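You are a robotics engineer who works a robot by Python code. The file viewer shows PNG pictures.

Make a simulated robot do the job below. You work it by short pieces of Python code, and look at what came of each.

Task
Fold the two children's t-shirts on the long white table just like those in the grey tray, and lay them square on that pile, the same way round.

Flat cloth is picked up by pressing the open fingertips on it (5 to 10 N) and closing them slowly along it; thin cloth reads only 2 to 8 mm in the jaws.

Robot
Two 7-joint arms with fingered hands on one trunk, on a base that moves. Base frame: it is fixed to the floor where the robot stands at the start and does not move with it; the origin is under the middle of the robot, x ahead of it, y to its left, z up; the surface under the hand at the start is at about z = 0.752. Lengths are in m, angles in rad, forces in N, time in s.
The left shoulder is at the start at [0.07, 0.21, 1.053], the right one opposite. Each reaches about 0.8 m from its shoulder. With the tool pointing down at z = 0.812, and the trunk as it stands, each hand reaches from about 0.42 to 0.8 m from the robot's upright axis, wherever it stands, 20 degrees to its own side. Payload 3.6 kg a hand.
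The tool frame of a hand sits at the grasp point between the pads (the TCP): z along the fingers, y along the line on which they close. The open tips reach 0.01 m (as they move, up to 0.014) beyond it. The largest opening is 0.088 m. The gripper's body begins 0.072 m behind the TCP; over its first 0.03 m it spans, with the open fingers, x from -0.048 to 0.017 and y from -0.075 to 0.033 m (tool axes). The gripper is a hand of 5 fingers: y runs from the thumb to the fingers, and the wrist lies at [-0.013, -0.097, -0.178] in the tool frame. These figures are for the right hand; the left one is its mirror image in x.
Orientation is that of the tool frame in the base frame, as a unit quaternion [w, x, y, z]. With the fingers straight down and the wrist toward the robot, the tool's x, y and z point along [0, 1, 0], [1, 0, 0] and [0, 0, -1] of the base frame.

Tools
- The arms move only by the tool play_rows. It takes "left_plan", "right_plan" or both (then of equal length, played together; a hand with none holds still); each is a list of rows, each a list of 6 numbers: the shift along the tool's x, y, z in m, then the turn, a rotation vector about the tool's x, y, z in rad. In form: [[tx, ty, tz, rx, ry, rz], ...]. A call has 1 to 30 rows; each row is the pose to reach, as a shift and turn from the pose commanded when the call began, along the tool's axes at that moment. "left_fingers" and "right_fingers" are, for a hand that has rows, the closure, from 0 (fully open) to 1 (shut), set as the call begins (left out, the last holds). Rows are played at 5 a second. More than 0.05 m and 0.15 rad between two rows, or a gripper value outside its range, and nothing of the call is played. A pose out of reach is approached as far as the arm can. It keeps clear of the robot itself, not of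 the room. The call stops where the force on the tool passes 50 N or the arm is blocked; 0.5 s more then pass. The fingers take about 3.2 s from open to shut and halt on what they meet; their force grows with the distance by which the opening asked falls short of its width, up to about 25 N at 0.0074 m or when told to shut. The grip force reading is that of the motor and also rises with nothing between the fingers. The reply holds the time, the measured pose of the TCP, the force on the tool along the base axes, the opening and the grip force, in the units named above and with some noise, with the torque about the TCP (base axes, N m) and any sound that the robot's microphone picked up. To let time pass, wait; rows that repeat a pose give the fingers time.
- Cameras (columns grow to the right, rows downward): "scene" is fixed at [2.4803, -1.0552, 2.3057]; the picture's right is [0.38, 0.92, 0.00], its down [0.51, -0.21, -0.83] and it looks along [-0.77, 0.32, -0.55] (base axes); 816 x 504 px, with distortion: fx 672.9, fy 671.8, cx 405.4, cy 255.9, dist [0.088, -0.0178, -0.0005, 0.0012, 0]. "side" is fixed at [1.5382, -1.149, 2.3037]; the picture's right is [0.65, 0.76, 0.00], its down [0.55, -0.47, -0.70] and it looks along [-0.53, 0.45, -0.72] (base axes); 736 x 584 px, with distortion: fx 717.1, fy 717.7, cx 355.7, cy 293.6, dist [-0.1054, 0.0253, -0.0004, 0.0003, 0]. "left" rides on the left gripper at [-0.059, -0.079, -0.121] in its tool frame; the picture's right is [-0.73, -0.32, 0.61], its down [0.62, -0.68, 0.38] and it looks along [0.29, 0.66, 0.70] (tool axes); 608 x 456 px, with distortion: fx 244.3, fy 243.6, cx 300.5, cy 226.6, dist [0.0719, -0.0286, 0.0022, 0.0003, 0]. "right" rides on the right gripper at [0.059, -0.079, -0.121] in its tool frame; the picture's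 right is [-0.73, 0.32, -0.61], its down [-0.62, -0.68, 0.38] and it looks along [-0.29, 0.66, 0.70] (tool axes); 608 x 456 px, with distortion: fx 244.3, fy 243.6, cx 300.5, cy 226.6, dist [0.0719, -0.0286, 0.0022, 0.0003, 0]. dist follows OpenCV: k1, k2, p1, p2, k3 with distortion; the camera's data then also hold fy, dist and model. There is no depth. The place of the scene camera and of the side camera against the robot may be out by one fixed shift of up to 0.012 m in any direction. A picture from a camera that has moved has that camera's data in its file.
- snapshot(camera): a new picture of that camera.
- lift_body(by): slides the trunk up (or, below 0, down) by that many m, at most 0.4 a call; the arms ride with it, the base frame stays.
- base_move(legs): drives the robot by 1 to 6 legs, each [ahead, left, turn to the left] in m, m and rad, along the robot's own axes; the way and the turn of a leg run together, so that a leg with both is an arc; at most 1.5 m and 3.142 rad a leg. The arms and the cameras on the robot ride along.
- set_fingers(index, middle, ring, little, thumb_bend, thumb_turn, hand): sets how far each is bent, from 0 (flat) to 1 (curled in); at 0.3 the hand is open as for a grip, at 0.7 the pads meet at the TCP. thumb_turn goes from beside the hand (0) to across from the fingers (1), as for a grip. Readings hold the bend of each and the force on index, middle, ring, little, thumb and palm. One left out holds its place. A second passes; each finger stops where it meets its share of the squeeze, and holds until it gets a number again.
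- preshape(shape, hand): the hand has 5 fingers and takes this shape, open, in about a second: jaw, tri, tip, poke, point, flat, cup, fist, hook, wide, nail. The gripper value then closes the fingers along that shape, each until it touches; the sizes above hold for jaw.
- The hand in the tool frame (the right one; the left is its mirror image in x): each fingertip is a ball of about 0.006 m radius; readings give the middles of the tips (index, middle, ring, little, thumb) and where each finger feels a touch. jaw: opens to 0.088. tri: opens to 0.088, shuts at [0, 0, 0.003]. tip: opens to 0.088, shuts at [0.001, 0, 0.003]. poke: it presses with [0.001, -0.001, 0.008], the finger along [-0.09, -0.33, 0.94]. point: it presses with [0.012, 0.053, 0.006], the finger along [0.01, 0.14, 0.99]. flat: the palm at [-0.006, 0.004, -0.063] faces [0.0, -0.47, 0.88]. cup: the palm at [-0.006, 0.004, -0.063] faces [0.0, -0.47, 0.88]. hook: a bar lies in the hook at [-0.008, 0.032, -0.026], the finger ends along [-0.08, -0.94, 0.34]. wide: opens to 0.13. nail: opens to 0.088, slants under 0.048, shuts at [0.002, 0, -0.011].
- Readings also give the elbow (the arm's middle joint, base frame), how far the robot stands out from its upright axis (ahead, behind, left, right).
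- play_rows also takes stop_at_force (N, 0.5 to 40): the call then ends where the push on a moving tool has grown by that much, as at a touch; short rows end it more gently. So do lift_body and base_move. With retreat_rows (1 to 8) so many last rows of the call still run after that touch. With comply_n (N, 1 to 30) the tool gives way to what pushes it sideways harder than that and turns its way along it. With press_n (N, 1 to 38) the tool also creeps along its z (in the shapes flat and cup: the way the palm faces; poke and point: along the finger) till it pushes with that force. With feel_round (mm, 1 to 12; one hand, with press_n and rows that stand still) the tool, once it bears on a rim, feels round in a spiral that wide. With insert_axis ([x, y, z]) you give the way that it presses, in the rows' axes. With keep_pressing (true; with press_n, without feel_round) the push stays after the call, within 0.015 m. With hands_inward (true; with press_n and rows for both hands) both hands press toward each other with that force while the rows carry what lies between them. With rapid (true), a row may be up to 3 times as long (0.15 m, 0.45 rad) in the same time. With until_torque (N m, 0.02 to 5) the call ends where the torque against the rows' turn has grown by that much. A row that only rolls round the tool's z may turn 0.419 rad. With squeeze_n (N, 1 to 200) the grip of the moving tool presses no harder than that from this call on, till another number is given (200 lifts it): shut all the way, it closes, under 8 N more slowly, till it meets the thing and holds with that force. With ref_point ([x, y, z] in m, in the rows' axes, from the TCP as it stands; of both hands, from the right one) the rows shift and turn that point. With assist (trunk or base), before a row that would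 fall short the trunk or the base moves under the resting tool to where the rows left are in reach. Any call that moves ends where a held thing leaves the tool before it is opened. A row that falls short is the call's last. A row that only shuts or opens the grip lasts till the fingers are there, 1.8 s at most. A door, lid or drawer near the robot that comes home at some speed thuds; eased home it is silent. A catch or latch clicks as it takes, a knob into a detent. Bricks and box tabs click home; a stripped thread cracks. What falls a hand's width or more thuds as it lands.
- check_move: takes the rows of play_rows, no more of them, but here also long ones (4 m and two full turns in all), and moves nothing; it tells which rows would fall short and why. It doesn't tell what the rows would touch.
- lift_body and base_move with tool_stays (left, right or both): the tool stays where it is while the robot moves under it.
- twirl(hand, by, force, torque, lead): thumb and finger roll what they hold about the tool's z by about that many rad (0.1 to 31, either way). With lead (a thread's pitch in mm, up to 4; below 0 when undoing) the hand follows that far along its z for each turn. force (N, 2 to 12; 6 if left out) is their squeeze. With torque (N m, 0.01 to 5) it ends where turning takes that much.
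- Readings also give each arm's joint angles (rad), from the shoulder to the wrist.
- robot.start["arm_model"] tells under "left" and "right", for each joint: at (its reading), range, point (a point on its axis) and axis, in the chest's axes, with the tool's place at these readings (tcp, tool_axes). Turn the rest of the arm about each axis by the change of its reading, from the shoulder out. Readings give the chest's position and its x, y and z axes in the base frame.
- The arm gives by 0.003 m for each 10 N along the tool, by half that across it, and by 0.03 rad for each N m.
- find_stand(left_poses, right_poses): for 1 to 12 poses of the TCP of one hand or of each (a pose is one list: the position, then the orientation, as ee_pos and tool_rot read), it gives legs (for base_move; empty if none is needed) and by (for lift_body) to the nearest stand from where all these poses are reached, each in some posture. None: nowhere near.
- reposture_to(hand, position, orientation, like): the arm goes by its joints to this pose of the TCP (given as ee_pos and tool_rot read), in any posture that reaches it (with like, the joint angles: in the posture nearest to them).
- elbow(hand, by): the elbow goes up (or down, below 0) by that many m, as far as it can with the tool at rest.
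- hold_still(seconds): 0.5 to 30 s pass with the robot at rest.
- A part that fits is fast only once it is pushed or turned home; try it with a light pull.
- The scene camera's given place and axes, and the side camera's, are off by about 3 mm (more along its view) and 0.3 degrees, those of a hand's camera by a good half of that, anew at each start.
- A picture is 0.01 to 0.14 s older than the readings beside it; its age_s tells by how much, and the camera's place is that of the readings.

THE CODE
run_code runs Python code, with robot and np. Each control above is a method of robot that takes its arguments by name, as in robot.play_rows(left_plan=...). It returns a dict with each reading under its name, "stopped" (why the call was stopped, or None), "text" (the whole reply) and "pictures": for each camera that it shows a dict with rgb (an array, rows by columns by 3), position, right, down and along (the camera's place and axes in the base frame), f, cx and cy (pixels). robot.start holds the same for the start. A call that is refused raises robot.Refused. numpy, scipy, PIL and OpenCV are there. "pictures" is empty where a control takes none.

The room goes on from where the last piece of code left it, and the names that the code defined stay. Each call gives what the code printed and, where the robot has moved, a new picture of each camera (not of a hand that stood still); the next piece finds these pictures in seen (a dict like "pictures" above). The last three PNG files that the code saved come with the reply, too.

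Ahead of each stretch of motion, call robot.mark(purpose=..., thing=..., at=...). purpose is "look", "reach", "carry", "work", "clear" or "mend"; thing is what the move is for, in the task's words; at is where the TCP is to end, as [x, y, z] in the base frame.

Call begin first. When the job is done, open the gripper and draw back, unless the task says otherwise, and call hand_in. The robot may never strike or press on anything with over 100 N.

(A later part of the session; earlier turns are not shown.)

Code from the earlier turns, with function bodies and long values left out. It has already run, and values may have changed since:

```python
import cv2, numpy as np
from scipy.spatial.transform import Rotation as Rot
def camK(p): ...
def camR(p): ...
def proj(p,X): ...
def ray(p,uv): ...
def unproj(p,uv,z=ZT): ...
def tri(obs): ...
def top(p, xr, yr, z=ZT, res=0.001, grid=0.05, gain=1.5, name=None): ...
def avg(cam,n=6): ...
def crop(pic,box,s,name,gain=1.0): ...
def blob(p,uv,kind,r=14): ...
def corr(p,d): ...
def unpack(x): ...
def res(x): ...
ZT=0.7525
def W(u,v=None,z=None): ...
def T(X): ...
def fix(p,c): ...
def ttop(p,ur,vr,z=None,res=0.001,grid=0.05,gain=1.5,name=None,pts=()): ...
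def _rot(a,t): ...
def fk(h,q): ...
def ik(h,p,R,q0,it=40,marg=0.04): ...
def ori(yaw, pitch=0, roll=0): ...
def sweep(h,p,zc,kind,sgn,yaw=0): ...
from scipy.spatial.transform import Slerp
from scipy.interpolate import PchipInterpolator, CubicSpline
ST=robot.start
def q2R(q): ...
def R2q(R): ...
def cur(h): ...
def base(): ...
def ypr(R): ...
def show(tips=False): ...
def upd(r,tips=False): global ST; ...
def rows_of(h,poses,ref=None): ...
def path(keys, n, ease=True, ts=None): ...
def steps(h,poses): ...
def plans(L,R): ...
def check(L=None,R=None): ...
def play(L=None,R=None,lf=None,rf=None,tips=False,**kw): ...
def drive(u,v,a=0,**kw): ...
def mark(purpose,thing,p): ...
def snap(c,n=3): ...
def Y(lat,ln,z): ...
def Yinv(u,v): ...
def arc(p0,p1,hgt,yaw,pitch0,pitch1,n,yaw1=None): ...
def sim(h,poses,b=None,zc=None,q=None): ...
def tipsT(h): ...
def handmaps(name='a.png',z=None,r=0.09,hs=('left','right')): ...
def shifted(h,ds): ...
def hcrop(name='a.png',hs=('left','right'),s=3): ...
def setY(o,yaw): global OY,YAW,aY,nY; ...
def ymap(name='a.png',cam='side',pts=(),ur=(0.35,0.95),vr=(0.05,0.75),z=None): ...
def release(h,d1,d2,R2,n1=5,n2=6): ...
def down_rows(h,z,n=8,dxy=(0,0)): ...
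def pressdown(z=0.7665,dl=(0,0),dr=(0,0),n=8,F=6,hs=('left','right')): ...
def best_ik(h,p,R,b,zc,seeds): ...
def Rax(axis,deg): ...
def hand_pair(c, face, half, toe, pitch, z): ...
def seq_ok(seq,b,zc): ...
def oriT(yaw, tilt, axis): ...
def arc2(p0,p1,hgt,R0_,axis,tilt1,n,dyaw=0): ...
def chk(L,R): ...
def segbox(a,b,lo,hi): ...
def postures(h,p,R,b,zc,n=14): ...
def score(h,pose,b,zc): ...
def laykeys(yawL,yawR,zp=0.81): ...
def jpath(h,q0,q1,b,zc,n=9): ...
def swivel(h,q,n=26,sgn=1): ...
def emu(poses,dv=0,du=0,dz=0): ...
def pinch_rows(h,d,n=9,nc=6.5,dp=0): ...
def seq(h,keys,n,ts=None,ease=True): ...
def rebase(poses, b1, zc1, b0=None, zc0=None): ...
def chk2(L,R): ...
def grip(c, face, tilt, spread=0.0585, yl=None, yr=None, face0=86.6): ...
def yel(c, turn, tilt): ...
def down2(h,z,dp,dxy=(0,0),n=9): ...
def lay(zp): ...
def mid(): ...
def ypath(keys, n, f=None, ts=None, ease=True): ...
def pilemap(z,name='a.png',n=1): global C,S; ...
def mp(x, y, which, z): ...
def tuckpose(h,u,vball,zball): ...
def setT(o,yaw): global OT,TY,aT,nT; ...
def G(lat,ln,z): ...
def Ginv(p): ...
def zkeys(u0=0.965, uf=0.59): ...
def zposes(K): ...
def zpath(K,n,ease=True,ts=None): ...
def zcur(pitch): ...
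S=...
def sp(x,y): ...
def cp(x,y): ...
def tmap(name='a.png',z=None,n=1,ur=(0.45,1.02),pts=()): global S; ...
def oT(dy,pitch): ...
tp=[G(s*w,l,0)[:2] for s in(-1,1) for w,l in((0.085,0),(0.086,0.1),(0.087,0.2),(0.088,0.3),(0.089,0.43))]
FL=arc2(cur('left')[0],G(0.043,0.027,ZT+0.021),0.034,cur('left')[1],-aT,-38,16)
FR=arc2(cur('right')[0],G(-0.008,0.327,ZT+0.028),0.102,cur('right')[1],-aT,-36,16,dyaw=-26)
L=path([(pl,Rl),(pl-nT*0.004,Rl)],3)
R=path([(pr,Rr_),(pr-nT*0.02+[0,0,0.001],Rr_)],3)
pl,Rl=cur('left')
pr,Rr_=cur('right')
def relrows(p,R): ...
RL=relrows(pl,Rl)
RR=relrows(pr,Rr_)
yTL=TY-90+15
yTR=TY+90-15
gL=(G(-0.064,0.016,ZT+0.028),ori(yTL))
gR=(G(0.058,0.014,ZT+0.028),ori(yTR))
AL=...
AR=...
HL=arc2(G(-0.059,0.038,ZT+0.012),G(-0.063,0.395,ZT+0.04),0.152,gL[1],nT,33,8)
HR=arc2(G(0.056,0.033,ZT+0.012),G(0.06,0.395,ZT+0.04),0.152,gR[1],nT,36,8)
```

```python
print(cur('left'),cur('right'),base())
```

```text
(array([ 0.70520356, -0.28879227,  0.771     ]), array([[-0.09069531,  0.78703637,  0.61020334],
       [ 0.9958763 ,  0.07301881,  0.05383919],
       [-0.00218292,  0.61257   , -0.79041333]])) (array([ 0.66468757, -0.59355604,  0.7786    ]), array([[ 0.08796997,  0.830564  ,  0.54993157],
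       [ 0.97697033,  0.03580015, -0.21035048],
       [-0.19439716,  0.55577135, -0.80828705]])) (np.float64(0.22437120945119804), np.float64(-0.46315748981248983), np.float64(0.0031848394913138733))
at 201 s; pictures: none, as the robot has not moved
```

```python
for a,b_ in zip(RL,RR): print(np.round(a[0],3),ypr(a[1]),np.round(b_[0],3),ypr(b_[1]))
print()
for a,b_ in zip(AL,AR): print(np.round(a[0],3),ypr(a[1]),np.round(b_[0],3),ypr(b_[1]))
print(gL[0],gR[0],yTL,yTR)
tmap('a.png',n=2)
crop(S,(0,0,736,584),1.5,'b.png',1.5)
```

```text
[ 0.704 -0.289  0.773] [ 5.3 37.8 -0.2] [ 0.664 -0.594  0.781] [  2.5  33.8 -13.5]
[ 0.702 -0.289  0.776] [ 5.3 37.8 -0.2] [ 0.662 -0.594  0.784] [  2.5  33.8 -13.5]
[ 0.698 -0.289  0.78 ] [ 5.3 37.8 -0.2] [ 0.658 -0.594  0.788] [  2.5  33.8 -13.5]
[ 0.692 -0.29   0.784] [ 5.3 37.8 -0.2] [ 0.652 -0.595  0.792] [  2.5  33.8 -13.5]
[ 0.685 -0.291  0.789] [ 5.3 37.8 -0.2] [ 0.645 -0.595  0.797] [  2.5  33.8 -13.5]

[ 0.684 -0.29   0.792] [ 4.2 37.2 -0.1] [ 0.643 -0.595  0.801] [  3.6  33.  -11.9]
[ 0.683 -0.29   0.796] [ 2.8 36.4  0. ] [ 0.642 -0.595  0.807] [ 5.  32.  -9.8]
[ 0.68  -0.29   0.801] [ 0.8 35.2  0.1] [ 0.641 -0.593  0.816] [ 7.1 30.6 -6.8]
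[ 0.677 -0.289  0.809] [-1.9 33.6  0.2] [ 0.64  -0.591  0.825] [10.1 28.9 -2.6]
[ 0.673 -0.289  0.816] [-5.4 31.6  0.1] [ 0.64  -0.585  0.832] [15.3 26.7 -0.5]
[ 0.668 -0.289  0.823] [-10.7  28.9   0.4] [ 0.647 -0.571  0.838] [22.9 23.6 -1.2]
[ 0.663 -0.288  0.83 ] [-18.4  25.8   1.1] [ 0.66  -0.547  0.844] [31.4 20.  -1.4]
[ 0.657 -0.288  0.837] [-26.5  22.2   1.4] [ 0.676 -0.515  0.848] [40.4 16.1 -1.1]
[ 0.65  -0.288  0.842] [-34.7  18.6   1.1] [ 0.69  -0.481  0.85 ] [49.6 12.2 -0.1]
[ 0.643 -0.288  0.845] [-42.4  15.1   0.4] [ 0.699 -0.449  0.849] [55.7  9.9 -0.4]
[ 0.635 -0.288  0.845] [-49.   11.9   0.3] [ 0.707 -0.416  0.847] [61.1  7.9 -0.6]
[ 0.627 -0.288  0.842] [-54.3   9.    0.6] [ 0.713 -0.386  0.844] [65.7  6.2 -0.6]
[ 0.62  -0.288  0.839] [-58.5   6.6   0.6] [ 0.718 -0.36   0.84 ] [69.5  4.8 -0.5]
[ 0.614 -0.288  0.836] [-61.8   4.9   0.4] [ 0.721 -0.339  0.837] [72.4  3.7 -0.3]
[ 0.61  -0.288  0.834] [-64.1   3.6   0.3] [ 0.723 -0.324  0.834] [74.4  2.9 -0.2]
[ 0.607 -0.288  0.832] [-65.7   2.7   0.1] [ 0.725 -0.313  0.832] [75.9  2.4 -0.1]
[ 0.605 -0.288  0.83 ] [-67.   2.   0.] [ 0.726 -0.305  0.83 ] [77.  2.  0.]
[ 0.60163803 -0.28751708  0.7805    ] [ 0.72299947 -0.27489169  0.7805    ] -70.0 80.0
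at 201 s; pictures: a.png, b.png
```

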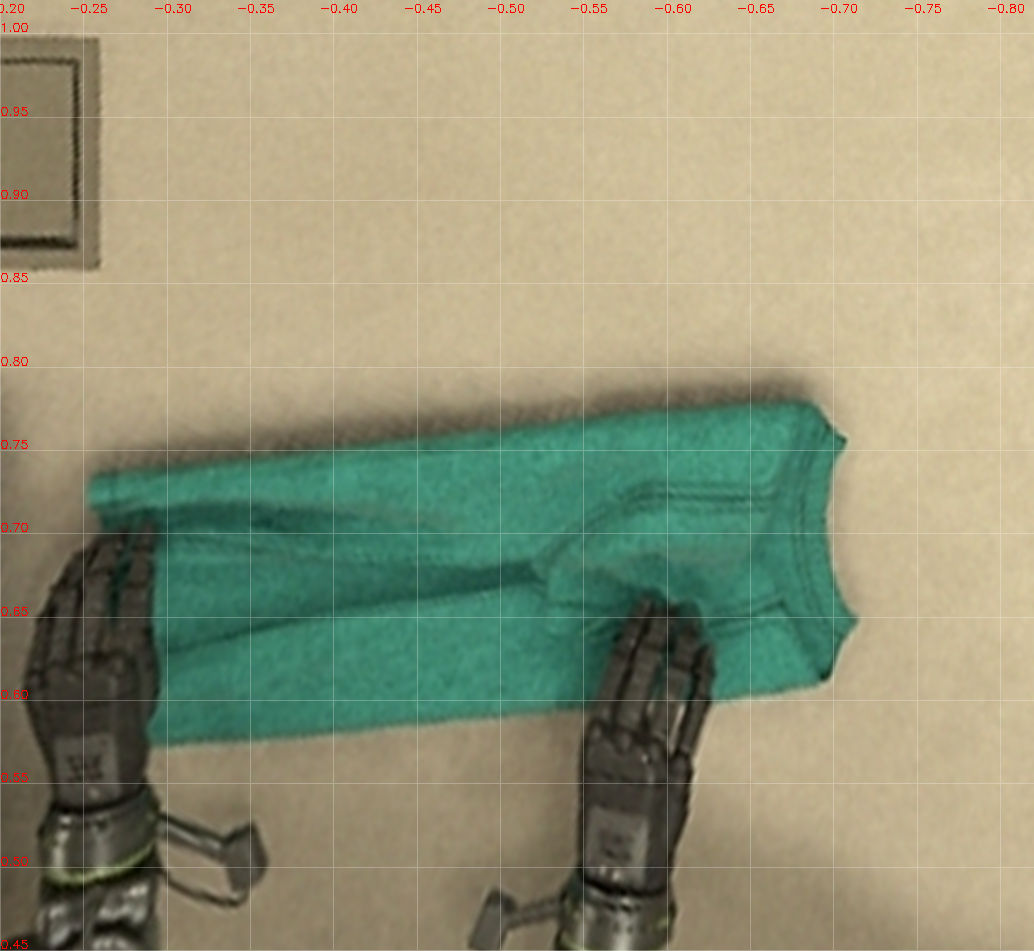

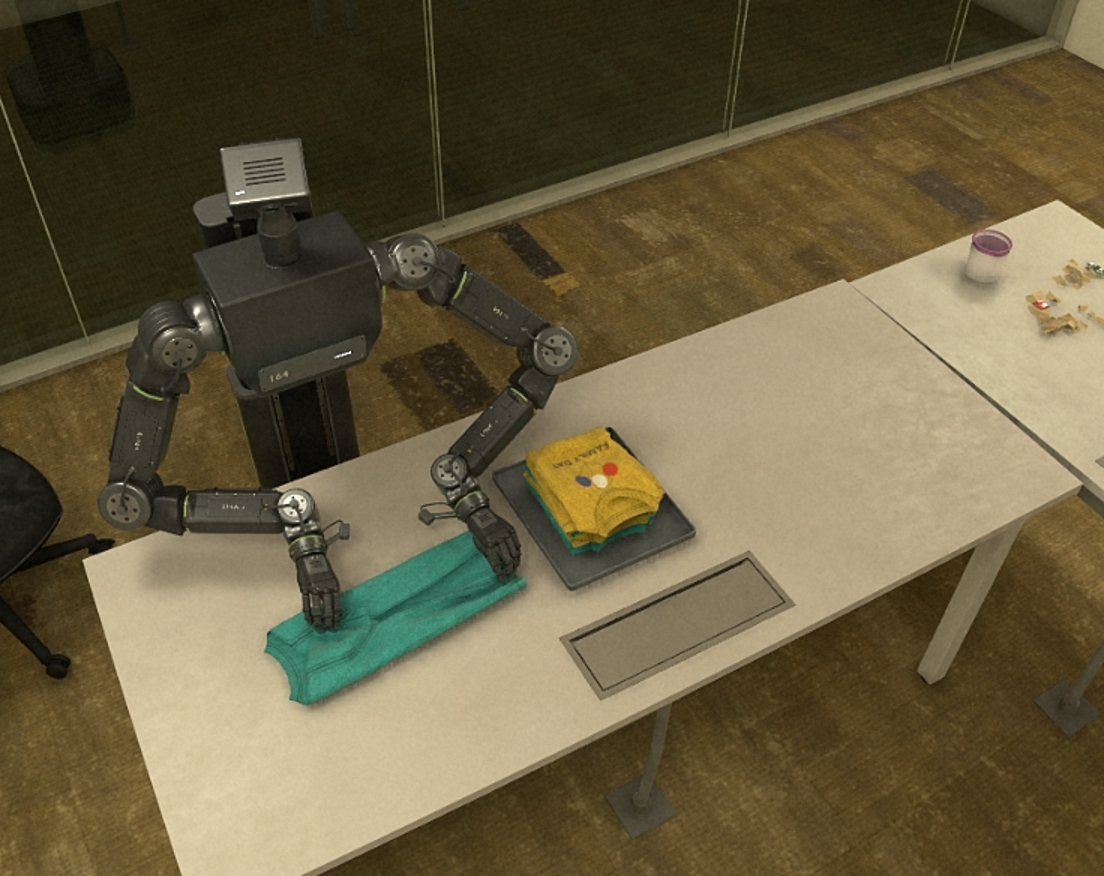

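```python
def resamp(p0,poses,n):
    a=[p0]+list(poses); P=np.array([x[0] for x in a]); Rs=Rot.from_matrix([x[1] for x in a]); t=np.linspace(0,1,len(a))
    f=PchipInterpolator(t,P); g=Slerp(t,Rs)
    return [(f(s),g(s).as_matrix()) for s in np.arange(1,n+1)/n]
AL2=resamp(RL[-1],AL,22); AR2=resamp(RR[-1],AR,22)
L=RL+AL2; R_=RR+AR2
print(steps('left',L),steps('right',R_))
ok=chk2(L,R_)
if ok and max(steps('left',L)[1],steps('right',R_)[1])<0.15:
    mark('clear','teal t-shirt',RL[-1][0])
    play(RL,RR,lf=0.54,rf=0.54)
    tmap('a.png',n=2)
```

```text
(np.float64(0.0086023252670426), 0.12034481950799239) (np.float64(0.02844828375473957), 0.1367912244009351)
every row is in reach
t 202.8 stopped None base [ 0.224 -0.463  0.003] chest z 1.1669
  left [ 0.6858 -0.2905  0.789 ] [ 5.3 37.8 -0.2] F [1.4, 0.4, -1.7] open 0.0407 grip 0.1 [0.0, 0.0, 0.1, 0.0, 0.0, 0.0] q [0.468, 0.86, -1.403, 2.039, -0.75, -1.286, 1.784]
  right [ 0.6454 -0.5957  0.7963] [  2.5  33.8 -13.5] F [-1.0, -0.3, 0.5] open 0.0405 grip 0.1 [0.1, 0.0, 0.0, 0.0, 0.0, 0.0] q [-0.045, 0.55, -0.885, 2.126, -0.897, -1.201, 1.147]
["left joints allow a turn about the tool's z of: [1.92, -1.396]", "right joints allow a turn about the tool's z of: [1.047, -4.189]"]
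at 203 s; pictures: scene, right, left, side, a.png
```

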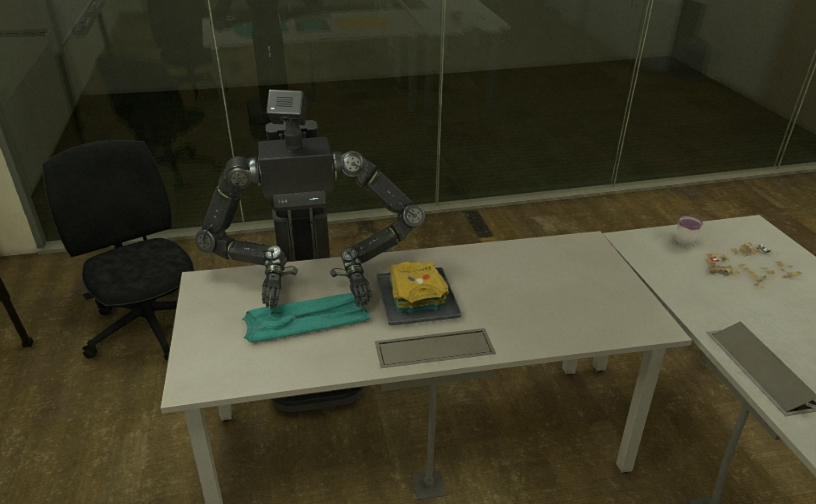

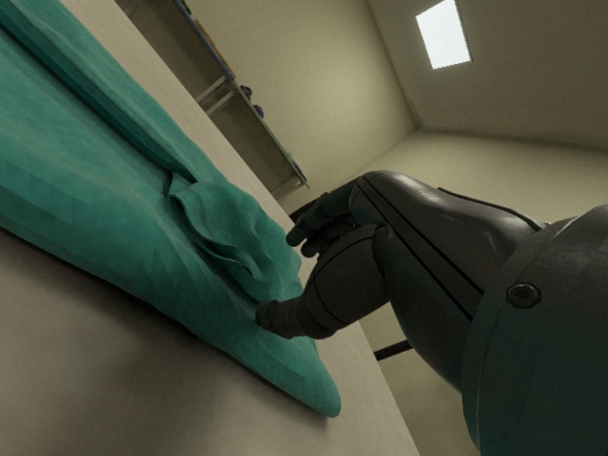

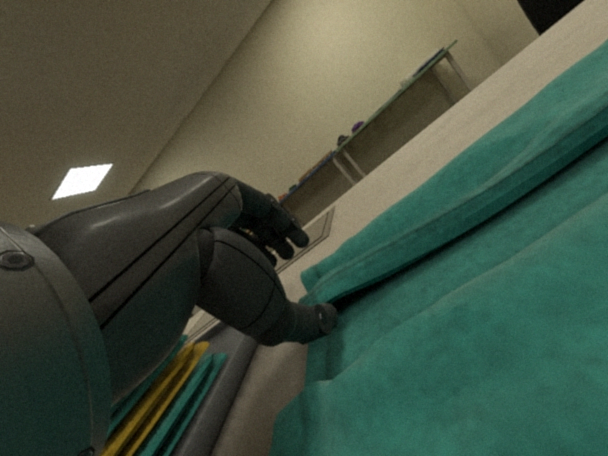

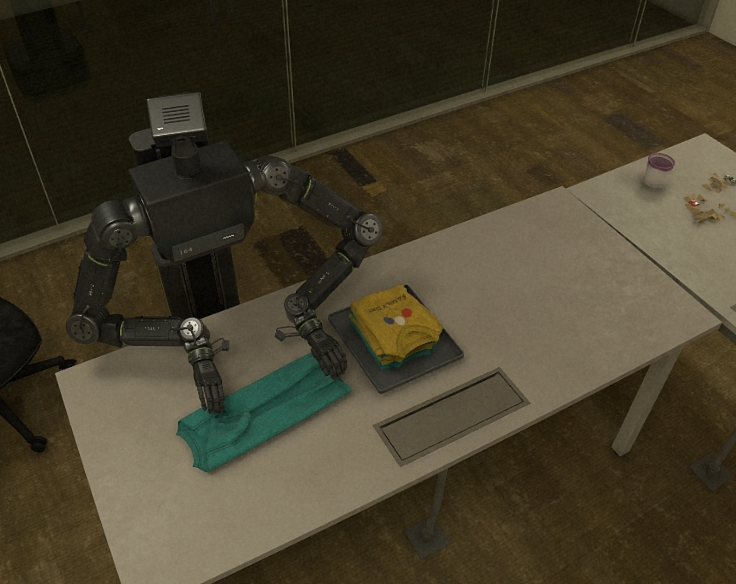

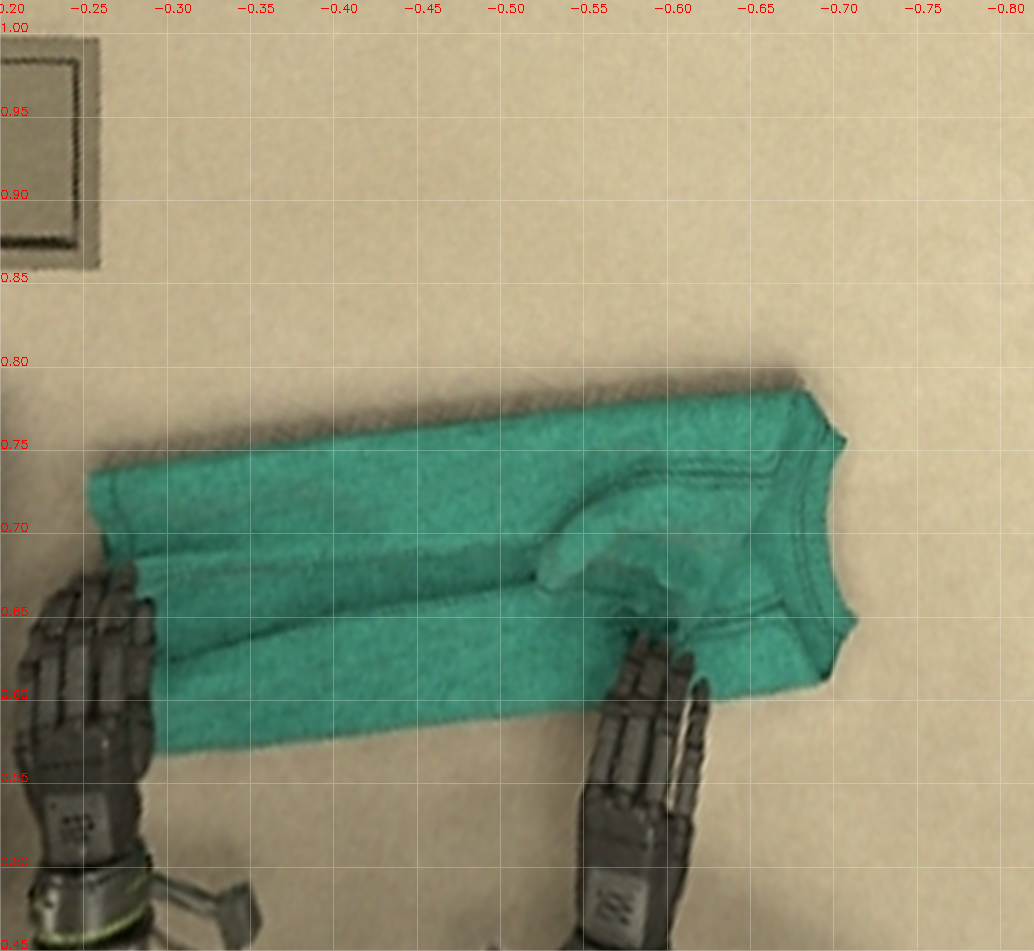

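```python
print(steps('left',AL2),steps('right',AR2))
if chk2(AL2,AR2):
    mark('reach','teal t-shirt hem',AL2[-1][0])
    play(AL2,AR2)
    tmap('a.png',n=2)
    handmaps('b.png',z=ZT+0.008,r=0.1)
```

```text
(np.float64(0.007049786048865832), 0.12034481950799239) (np.float64(0.02844828375473957), 0.1367912244009351)
every row is in reach
t 208.4 stopped None base [ 0.224 -0.463  0.003] chest z 1.1676
  left [ 0.6044 -0.2865  0.8307] [-67.    2.3  -0.1] F [0.6, -0.3, 0.0] open 0.0407 grip 0.0 [0.1, 0.0, 0.1, 0.0, 0.1, 0.1] q [1.442, 1.216, -2.019, 2.171, 1.347, -0.461, -0.239]
  right [ 0.7259 -0.3049  0.8308] [77.   2.  -0.1] F [-0.2, -0.4, 0.4] open 0.0405 grip 0.1 [0.1, 0.0, 0.0, 0.0, 0.1, 0.0] q [1.033, 0.045, -1.309, 1.236, 1.168, -0.929, -0.291]
["left joints allow a turn about the tool's z of: [0.0, 0.0]", "right joints allow a turn about the tool's z of: [1.92, -0.873]"]
at 208 s; pictures: scene, right, left, side, a.png, b.png
```

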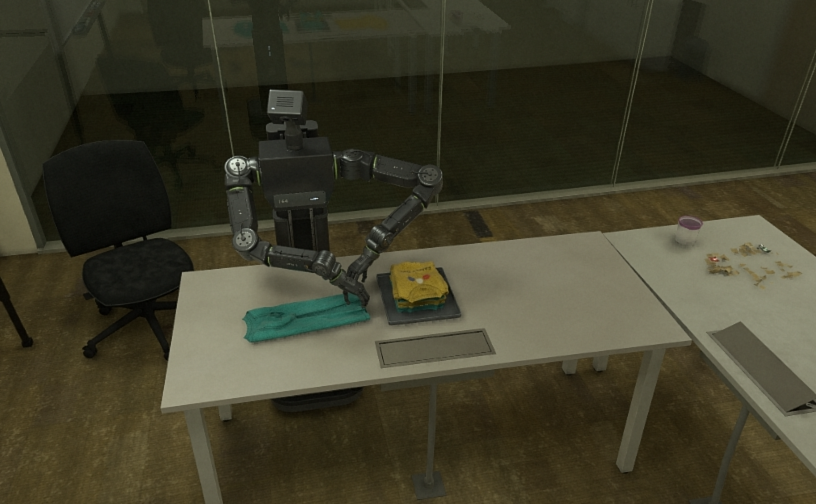

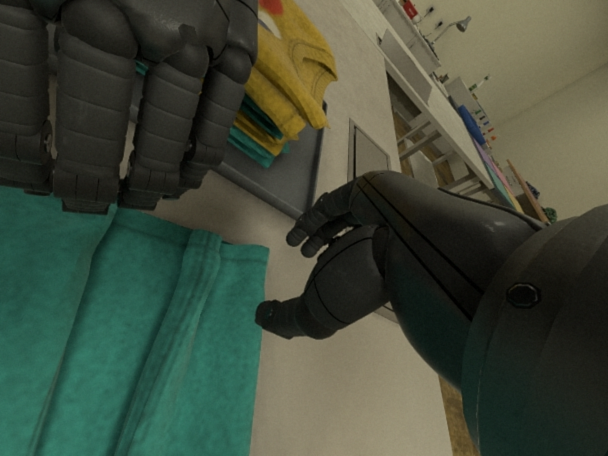

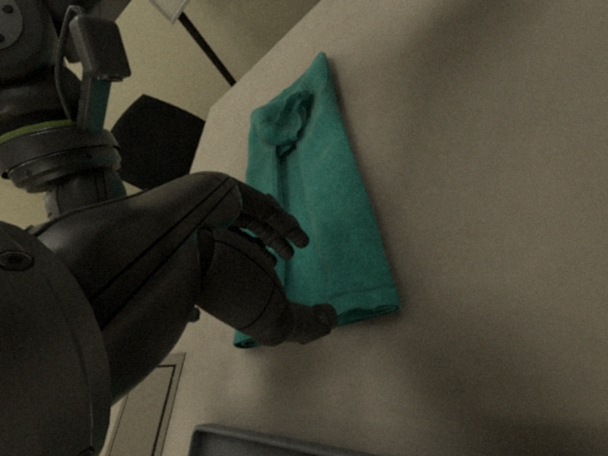

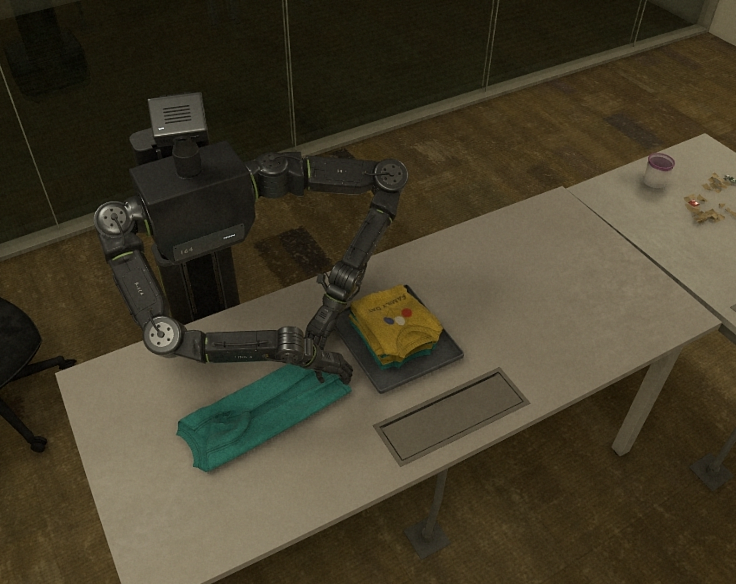

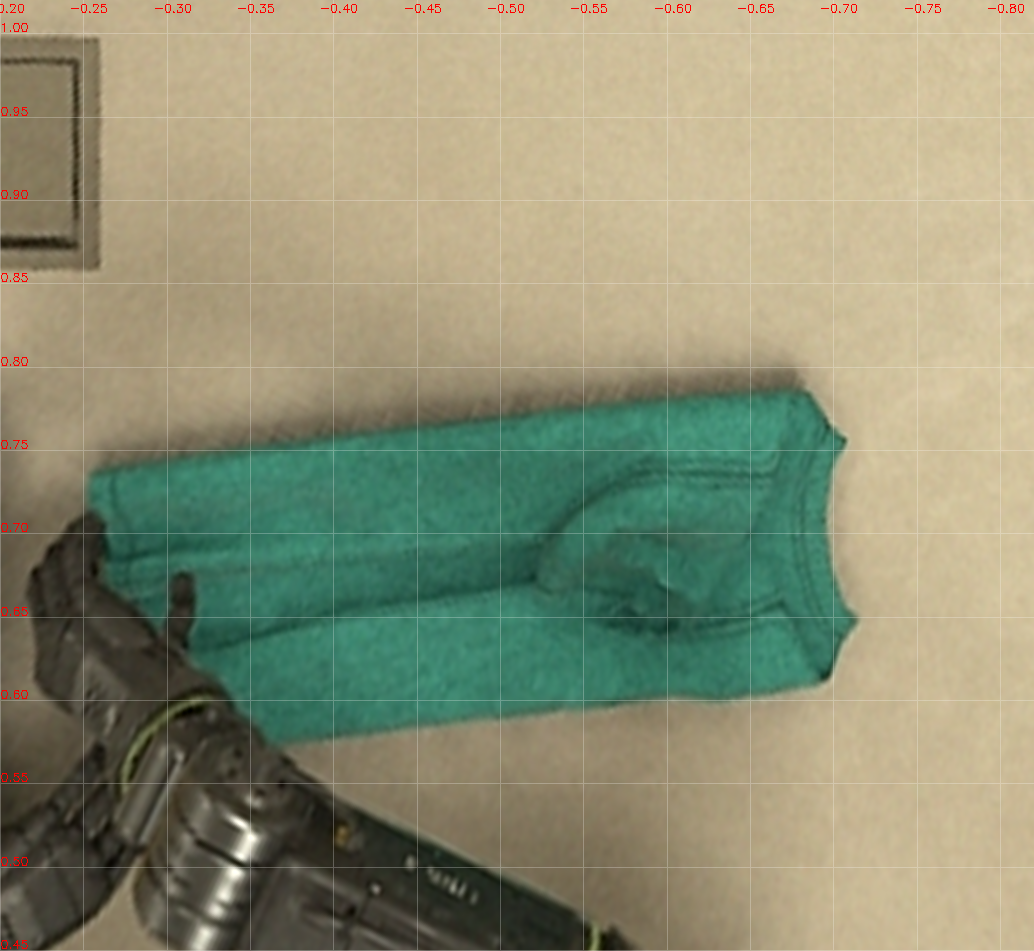

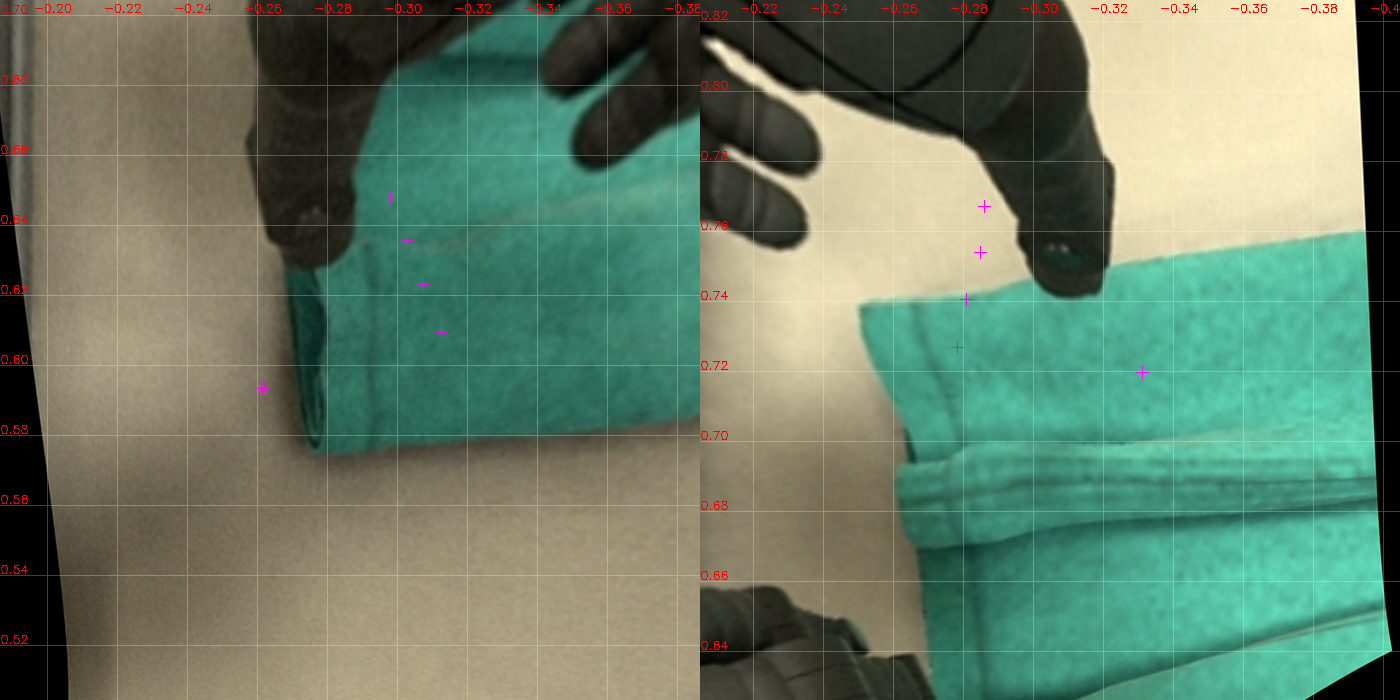

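```python
gL=(np.array([0.600,-0.2865,ZT+0.028]),ori(-70)); gR=(np.array([0.719,-0.273,ZT+0.028]),ori(80))
DL=path([cur('left'),gL],5); DR=path([cur('right'),gR],5)
pL=gL[0]+gL[1][:,1]*0.022; pL[2]=0.765; pR=gR[0]-gR[1][:,1]*0.020; pR[2]=0.765
print(Ginv(pL),Ginv(pR))
for tl,tr,dy in [(30,33,0),(25,33,0),(20,33,0),(30,33,10),(30,33,20),(30,33,-10)]:
    eL=G(-0.06,0.40,ZT+0.04); eR=G(0.058,0.395,ZT+0.04)
    HL=arc2(pL,eL,0.152,gL[1],nT,tl,22,dy); HR=arc2(pR,eR,0.152,gR[1],nT,tr,22)
    print(tl,tr,dy,ypr(HL[-1][1]),ypr(HR[-1][1]),np.round(HL[-1][1][:,2],2))
    chk2([DL[2],DL[-1],(pL,gL[1])]+HL+[(eL+aT*0.04+[0,0,0.02],HL[-1][1])],[DR[2],DR[-1],(pR,gR[1])]+HR+[(eR+aT*0.04+[0,0,0.02],HR[-1][1])])
```

```text
[-0.0598  0.0361] [0.049  0.0311]
30 33 0 [-67.8 -28.9   8.5] [77.3 31.7  9.5] [-0.04  0.5  -0.87]
left hand would fall short: row 24, 25, 26 (row 24: the arm would meet the robot's body; short by 0.005 m and 0.0 rad; no clear posture reaches the last pose from here; it does with the base 0.0 m ahead and -0.1 to the left and the trunk moved by -0.3; with as
25 33 0 [-68.5 -24.1   6.9] [77.3 31.7  9.5] [-0.04  0.42 -0.91]
left hand would fall short: row 26 (row 26: joint 2 at its end (1 is at the shoulder); short by 0.034 m and 0.0 rad; no clear posture reaches the last pose from here; it does with the base -0.071 m ahead and -0.071 to the left and the trunk moved by -0.15; wit
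20 33 0 [-69.1 -19.3   5.4] [77.3 31.7  9.5] [-0.03  0.34 -0.94]
left hand would fall short: row 26 (row 26: joint 2 at its end (1 is at the shoulder); short by 0.011 m and 0.0 rad; the last pose is in reach with the trunk moved by -0.15 m; with assist the robot looks for a place from which the rows are in reach)
30 33 10 [-57.8 -28.9   8.5] [77.3 31.7  9.5] [-0.13  0.48 -0.87]
left hand would fall short: row 24, 25, 26 (row 24: the arm would meet the robot's body; short by 0.009 m and 0.0 rad; no clear posture reaches the last pose from here; it does with the base 0.0 m ahead and -0.1 to the left and the trunk moved by -0.3; with as
30 33 20 [-47.8 -28.9   8.5] [77.3 31.7  9.5] [-0.21  0.45 -0.87]
left hand would fall short: row 24, 25, 26 (row 24: the arm would meet the robot's body; short by 0.013 m and 0.0 rad; no clear posture reaches the last pose from here; it does with the base 0.0 m ahead and -0.1 to the left and the trunk moved by -0.3; with as
30 33 -10 [-77.8 -28.9   8.5] [77.3 31.7  9.5] [ 0.04  0.5  -0.87]
left hand would fall short: row 25, 26 (row 25: the arm would meet the robot's body; short by 0.011 m and 0.0 rad; no clear posture reaches the last pose from here; it does with the base 0.0 m ahead and -0.1 to the left and the trunk moved by -0.3; with assist
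at 208 s; pictures: scene, side
```

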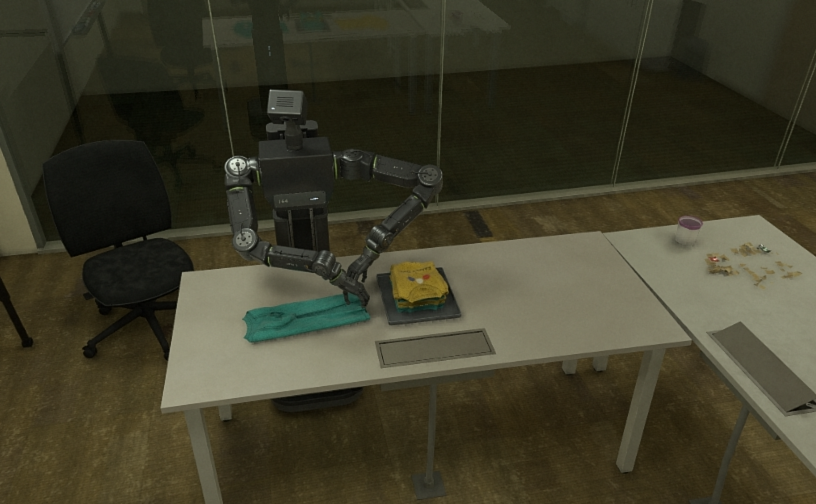

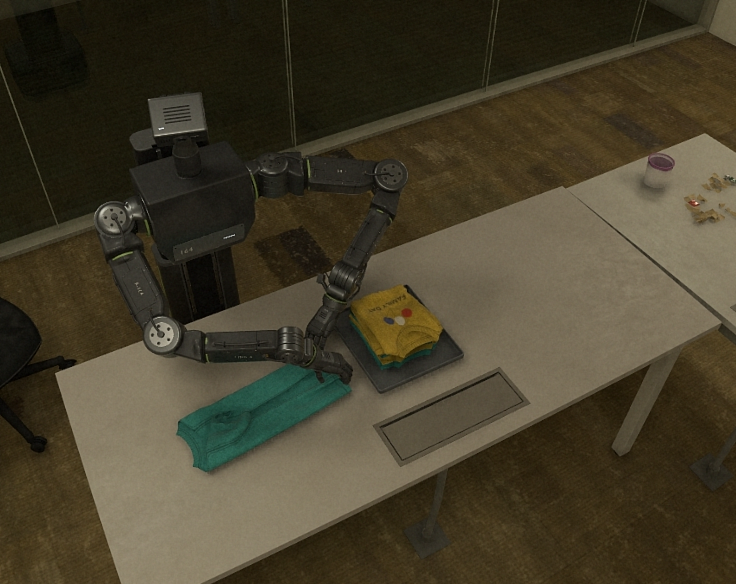

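```python
import time
t0=time.time()
cO=G(0,0.405,0.766)
def pairp(c,turn,tilt,yl,yr,sp_=0.06,rl=0,rr=0):
    # tilt>0: tool z leans to the side that was toward the fold (+v at pick-up)
    Rz=Rax([0,0,1],turn); n=Rz@nT; Rp=Rax(n,tilt); c=np.array(c,float)
    return (c-sp_*n,Rp@Rz@ori(yl,0,rl)),(c+sp_*n,Rp@Rz@ori(yr,0,rr))
print('pick A')
for b in [(0.224,-0.6,0),(0.2,-0.65,0.3),(0.2,-0.65,0.6),(0.22,-0.7,0.3),(0.2,-0.7,0.6),(0.2,-0.6,0.6)]:
    for zc in (1.05,1.167):
        o=[]
        for yl in (50,70,90):
            l,r=pairp(cO,0,0,yl,110); o.append(score('left',l,b,zc))
        for yr in (100,120):
            l,r=pairp(cO,0,0,70,yr); o.append(score('right',r,b,zc))
        print(b,zc,o)
print(time.time()-t0)
```

```text
pick A
(0.224, -0.6, 0) 1.05 [None, None, None, np.float64(0.49), np.float64(0.24)]
(0.224, -0.6, 0) 1.167 [None, None, None, np.float64(0.54), np.float64(0.25)]
(0.2, -0.65, 0.3) 1.05 [None, None, None, np.float64(0.58), np.float64(0.37)]
(0.2, -0.65, 0.3) 1.167 [None, None, None, np.float64(0.65), np.float64(0.35)]
(0.2, -0.65, 0.6) 1.05 [None, None, None, np.float64(0.55), np.float64(0.37)]
(0.2, -0.65, 0.6) 1.167 [None, None, None, np.float64(0.76), np.float64(0.54)]
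(0.22, -0.7, 0.3) 1.05 [np.float64(0.05), None, None, np.float64(0.62), np.float64(0.4)]
(0.22, -0.7, 0.3) 1.167 [None, None, None, np.float64(0.71), np.float64(0.48)]
(0.2, -0.7, 0.6) 1.05 [None, None, None, np.float64(0.62), np.float64(0.47)]
(0.2, -0.7, 0.6) 1.167 [None, None, None, np.float64(0.79), np.float64(0.54)]
(0.2, -0.6, 0.6) 1.05 [None, None, None, np.float64(0.54), np.float64(0.35)]
(0.2, -0.6, 0.6) 1.167 [None, None, None, np.float64(0.7), np.float64(0.47)]
6.709896564483643
at 208 s; pictures: none, as the robot has not moved
```

```python
t0=time.time()
cP=np.array([0.70,-0.056,0.87])
for b in [(0.2,0.085,-0.6),(0.23,0.2,-0.8),(0.23,0.1,-0.4),(0.23,0.0,-0.3),(0.24,-0.05,0),(0.23,0.3,-1.0)]:
    for zc in (1.2,1.33):
        o=[]
        for yl,tl in ((-70,0),(-70,20),(-50,0),(-50,20),(-50,35),(-35,35)):
            l,r=pairp(cP,-95,tl,yl,80); o.append(score('left',l,b,zc))
        l,r=pairp(cP,-95,30,-70,80); o.append(score('right',r,b,zc))
        print(b,zc,[None if x is None else float(x) for x in o])
print(ypr(l[1]),ypr(r[1]),r[1][:,2],time.time()-t0)
```

```text
(0.2, 0.085, -0.6) 1.2 [0.25, 0.43, 0.42, 0.47, 0.46, 0.42, 0.5]
(0.2, 0.085, -0.6) 1.33 [0.31, 0.54, 0.46, 0.71, 0.25, 0.73, 0.51]
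(0.23, 0.2, -0.8) 1.2 [0.32, 0.48, 0.53, 0.57, 0.48, 0.4, 0.67]
(0.23, 0.2, -0.8) 1.33 [0.35, 0.58, 0.58, 0.62, 0.6, 0.46, 0.51]
(0.23, 0.1, -0.4) 1.2 [0.24, 0.45, 0.42, 0.57, 0.55, 0.52, 0.31]
(0.23, 0.1, -0.4) 1.33 [0.18, 0.44, 0.45, 0.62, 0.68, 0.73, 0.6]
(0.23, 0.0, -0.3) 1.2 [0.23, 0.35, 0.34, 0.53, 0.48, 0.42, 0.26]
(0.23, 0.0, -0.3) 1.33 [0.24, 0.5, 0.43, 0.59, 0.69, 0.73, 0.34]
(0.24, -0.05, 0) 1.2 [0.05, 0.38, 0.19, 0.51, 0.33, 0.58, 0.14]
(0.24, -0.05, 0) 1.33 [0.06, 0.45, 0.25, 0.59, 0.65, 0.6, 0.3]
(0.23, 0.3, -1.0) 1.2 [0.34, 0.45, 0.54, 0.55, 0.54, 0.47, 0.46]
(0.23, 0.3, -1.0) 1.33 [0.35, 0.52, 0.57, 0.75, 0.66, 0.72, None]
[-162.8  -28.9    8.5] [-17.2  28.9   8.5] [ 5.00000000e-01 -4.26240432e-17 -8.66025404e-01] 4.432696342468262
at 208 s; pictures: none, as the robot has not moved
```

```python
t0=time.time()
for b in [(0.2,0.085,-0.6),(0.23,0.2,-0.8),(0.23,0.1,-0.4),(0.23,0.0,-0.3),(0.23,0.3,-1.0),(0.23,0.2,-0.6),(0.3,0.25,-0.9)]:
    for zc in (1.2,1.33):
        o=[]
        for yl,tl in ((-70,-10),(-70,-20),(-50,-10),(-50,-20),(-50,-30),(-35,-20),(-35,-35)):
            l,r=pairp(cP,-95,tl,yl,80); o.append(score('left',l,b,zc))
        for yr,tl in ((80,-15),(80,-30),(110,-30)):
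            l,r=pairp(cP,-95,tl,-70,yr); o.append(score('right',r,b,zc))
        print(b,zc,[None if x is None else float(x) for x in o])
print(ypr(l[1]),ypr(r[1]),r[1][:,2],time.time()-t0)
```

```text
(0.2, 0.085, -0.6) 1.2 [0.1, None, 0.21, 0.09, None, 0.27, None, 0.31, 0.1, 0.15]
(0.2, 0.085, -0.6) 1.33 [0.06, None, 0.21, None, None, 0.21, None, 0.19, None, None]
(0.23, 0.2, -0.8) 1.2 [0.17, None, 0.38, 0.24, 0.05, 0.39, 0.16, 0.28, None, None]
(0.23, 0.2, -0.8) 1.33 [0.18, None, 0.42, 0.15, None, 0.38, None, 0.05, None, None]
(0.23, 0.1, -0.4) 1.2 [0.07, None, 0.26, 0.07, None, 0.26, None, 0.41, 0.35, 0.46]
(0.23, 0.1, -0.4) 1.33 [None, None, 0.22, None, None, 0.14, None, 0.49, 0.41, 0.51]
(0.23, 0.0, -0.3) 1.2 [0.05, None, 0.21, None, None, 0.19, None, 0.37, 0.34, 0.49]
(0.23, 0.0, -0.3) 1.33 [None, None, 0.19, None, None, 0.13, None, 0.42, 0.34, 0.49]
(0.23, 0.3, -1.0) 1.2 [0.2, None, 0.39, 0.24, 0.05, 0.43, 0.15, None, None, None]
(0.23, 0.3, -1.0) 1.33 [0.07, None, 0.35, 0.05, None, 0.3, None, None, None, None]
(0.23, 0.2, -0.6) 1.2 [0.09, None, 0.34, 0.13, None, 0.33, None, 0.46, 0.35, 0.37]
(0.23, 0.2, -0.6) 1.33 [None, None, 0.23, None, None, 0.19, None, 0.49, None, None]
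(0.3, 0.25, -0.9) 1.2 [0.34, 0.19, 0.59, 0.44, 0.33, 0.56, 0.41, 0.43, 0.22, 0.17]
(0.3, 0.25, -0.9) 1.33 [0.35, 0.15, 0.56, 0.36, 0.18, 0.61, 0.3, 0.32, None, None]
[-162.8   28.9   -8.5] [ 17.2 -28.9   8.5] [-5.00000000e-01  4.26240432e-17 -8.66025404e-01] 13.010776281356812
at 208 s; pictures: none, as the robot has not moved
```

```python
t0=time.time()
print(np.round(ori(40,8,15)[:,2],2),np.round(ori(40,8,-15)[:,2],2))
pl=G(-0.06,0.40,0.767)
for b in [(0.224,-0.58,0),(0.13,-0.7,0),(0.15,-0.68,0.3),(0.15,-0.68,-0.3),(0.2,-0.58,-0.3)]:
    for zc in (1.05,1.167):
        o=[]
        for yl,rl in ((20,0),(20,-15),(35,0),(35,-15),(50,-15),(65,-15)):
            o.append(score('left',(pl,ori(yl,8,rl)),b,zc))
        print(b,zc,[None if x is None else float(x) for x in o])
print(time.time()-t0)
```

```text
[-0.06  0.28 -0.96] [ 0.27 -0.11 -0.96]
(0.224, -0.58, 0) 1.05 [0.06, 0.11, None, None, None, None]
(0.224, -0.58, 0) 1.167 [None, 0.08, None, None, None, None]
(0.13, -0.7, 0) 1.05 [0.2, 0.21, 0.15, 0.14, 0.09, None]
(0.13, -0.7, 0) 1.167 [0.15, 0.28, 0.12, 0.13, 0.06, None]
(0.15, -0.68, 0.3) 1.05 [0.15, 0.27, 0.05, 0.13, None, None]
(0.15, -0.68, 0.3) 1.167 [0.15, 0.28, None, 0.15, None, None]
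(0.15, -0.68, -0.3) 1.05 [0.07, 0.06, 0.06, None, None, None]
(0.15, -0.68, -0.3) 1.167 [0.05, 0.07, None, 0.08, None, None]
(0.2, -0.58, -0.3) 1.05 [0.1, None, 0.12, None, None, None]
(0.2, -0.58, -0.3) 1.167 [0.07, 0.07, 0.06, None, None, None]
6.3588080406188965
at 208 s; pictures: none, as the robot has not moved
```

```python
b0=base(); b1=(b0[0],b0[1]-0.085,b0[2])
eL=G(-0.06,0.40,ZT+0.04); eR=G(0.054,0.395,ZT+0.04)
HL=arc2(pL,eL,0.152,gL[1],nT,30,22); HR=arc2(pR,eR,0.152,gR[1],nT,33,22)
for i in (7,8,9,10,11,12,13): print(i,Ginv(HL[i][0]),round(HL[i][0][2],3))
sh=np.array([0,-0.085,0])
def tail(H,e,R1,i0,n):
    p0=H[i0][0]+sh; return path([(p0,H[i0][1]),(0.35*p0+0.65*e+[0,0,0.028],Slerp([0,1],Rot.from_matrix([H[i0][1],R1]))(0.7).as_matrix()),(e,R1)],n)
TL=tail(HL,eL,HL[-1][1],9,11); TR=tail(HR,eR,HR[-1][1],9,11)
xL=[(eL+aT*0.045+[0,0,0.02],HL[-1][1])]; xR=[(eR+aT*0.045+[0,0,0.02],HR[-1][1])]
chk2([DL[2],DL[-1],(pL,gL[1])]+HL[:10]+rebase(TL+xL,b1,1.1676),[DR[2],DR[-1],(pR,gR[1])]+HR[:10]+rebase(TR+xR,b1,1.1676))
```

```text
7 [-0.0599  0.1246] 0.896
8 [-0.0599  0.1527] 0.913
9 [-0.0599  0.1844] 0.925
10 [-0.0599  0.218 ] 0.931
11 [-0.0599  0.2517] 0.93
12 [-0.06    0.2834] 0.922
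13 [-0.06    0.3115] 0.91
every row is in reach
at 208 s; pictures: scene, side
```

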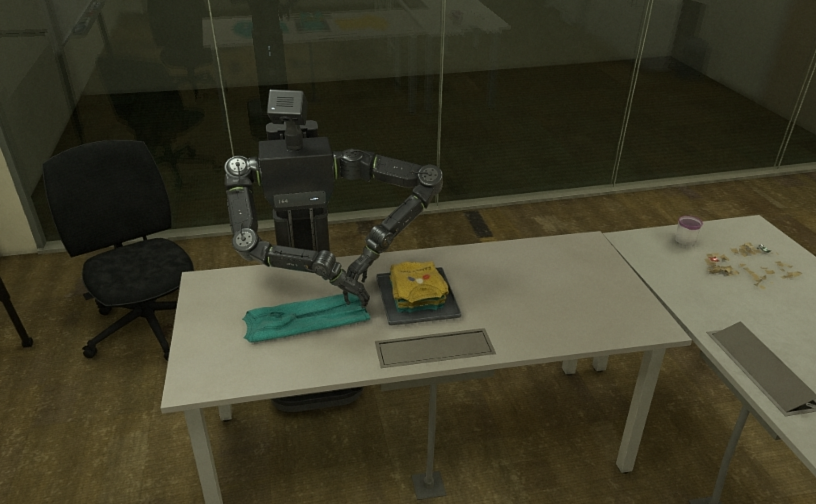

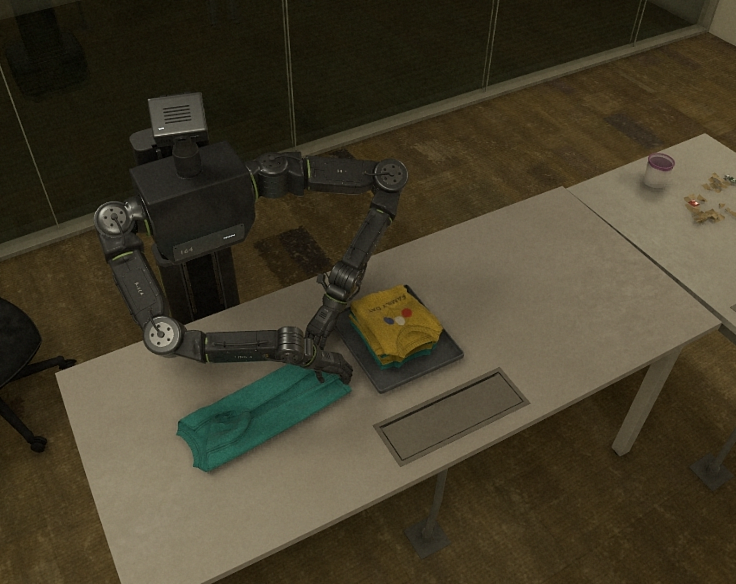

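```python
mark('reach','teal t-shirt hem',[gL[0][0],gL[0][1],0.765])
play(DL,DR)
pressdown(z=0.768,F=7)
print(tipsT('left').round(3)); print(tipsT('right').round(3))
hcrop('a.png')
```

```text
t 209.8 stopped None base [ 0.224 -0.463  0.003] chest z 1.1668
  left [ 0.6001 -0.2864  0.7803] [-70.3  -0.1   0. ] F [0.4, -0.1, 0.4] open 0.0407 grip 0.1 [0.0, 0.0, 0.0, 0.0, 0.1, 0.1] q [1.351, 1.124, -2.058, 2.065, 1.309, -0.401, -0.291]
  right [ 0.7187 -0.2736  0.7809] [80.  -0.1  0.3] F [-0.3, -0.5, 0.2] open 0.0405 grip 0.1 [0.1, 0.0, 0.1, 0.1, 0.1, 0.0] q [1.066, -0.103, -1.484, 0.967, 1.337, -0.792, -0.428]
["left joints allow a turn about the tool's z of: [0.0, 0.0]", "right joints allow a turn about the tool's z of: [0.873, -0.349]"]
t 211.9 stopped None base [ 0.224 -0.463  0.003] chest z 1.1668
  left [ 0.6002 -0.2866  0.7644] [-70.2   0.4   0.2] F [1.0, 0.8, 7.9] open 0.0401 grip 0.0 [0.1, 0.0, 0.0, 0.0, 0.0, 0.0] q [1.307, 1.1, -2.059, 2.021, 1.299, -0.358, -0.305]
  right [ 0.7185 -0.273   0.7644] [79.8 -0.2  0.2] F [-0.6, -0.8, 5.7] open 0.0412 grip 0.1 [0.0, 0.1, 0.0, 0.0, 0.0, 0.1] q [1.037, -0.134, -1.478, 0.894, 1.344, -0.773, -0.485]
["left joints allow a turn about the tool's z of: [0.0, 0.0]", "right joints allow a turn about the tool's z of: [0.873, -0.349]"]
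[[ 0.604 -0.312  0.76 ]
 [ 0.618 -0.308  0.761]
 [ 0.631 -0.305  0.765]
 [ 0.643 -0.301  0.775]
 [ 0.591 -0.261  0.762]]
[[ 0.718 -0.246  0.761]
 [ 0.732 -0.248  0.761]
 [ 0.745 -0.251  0.764]
 [ 0.759 -0.252  0.774]
 [ 0.714 -0.3    0.762]]
at 212 s; pictures: scene, right, left, side, a.png
```

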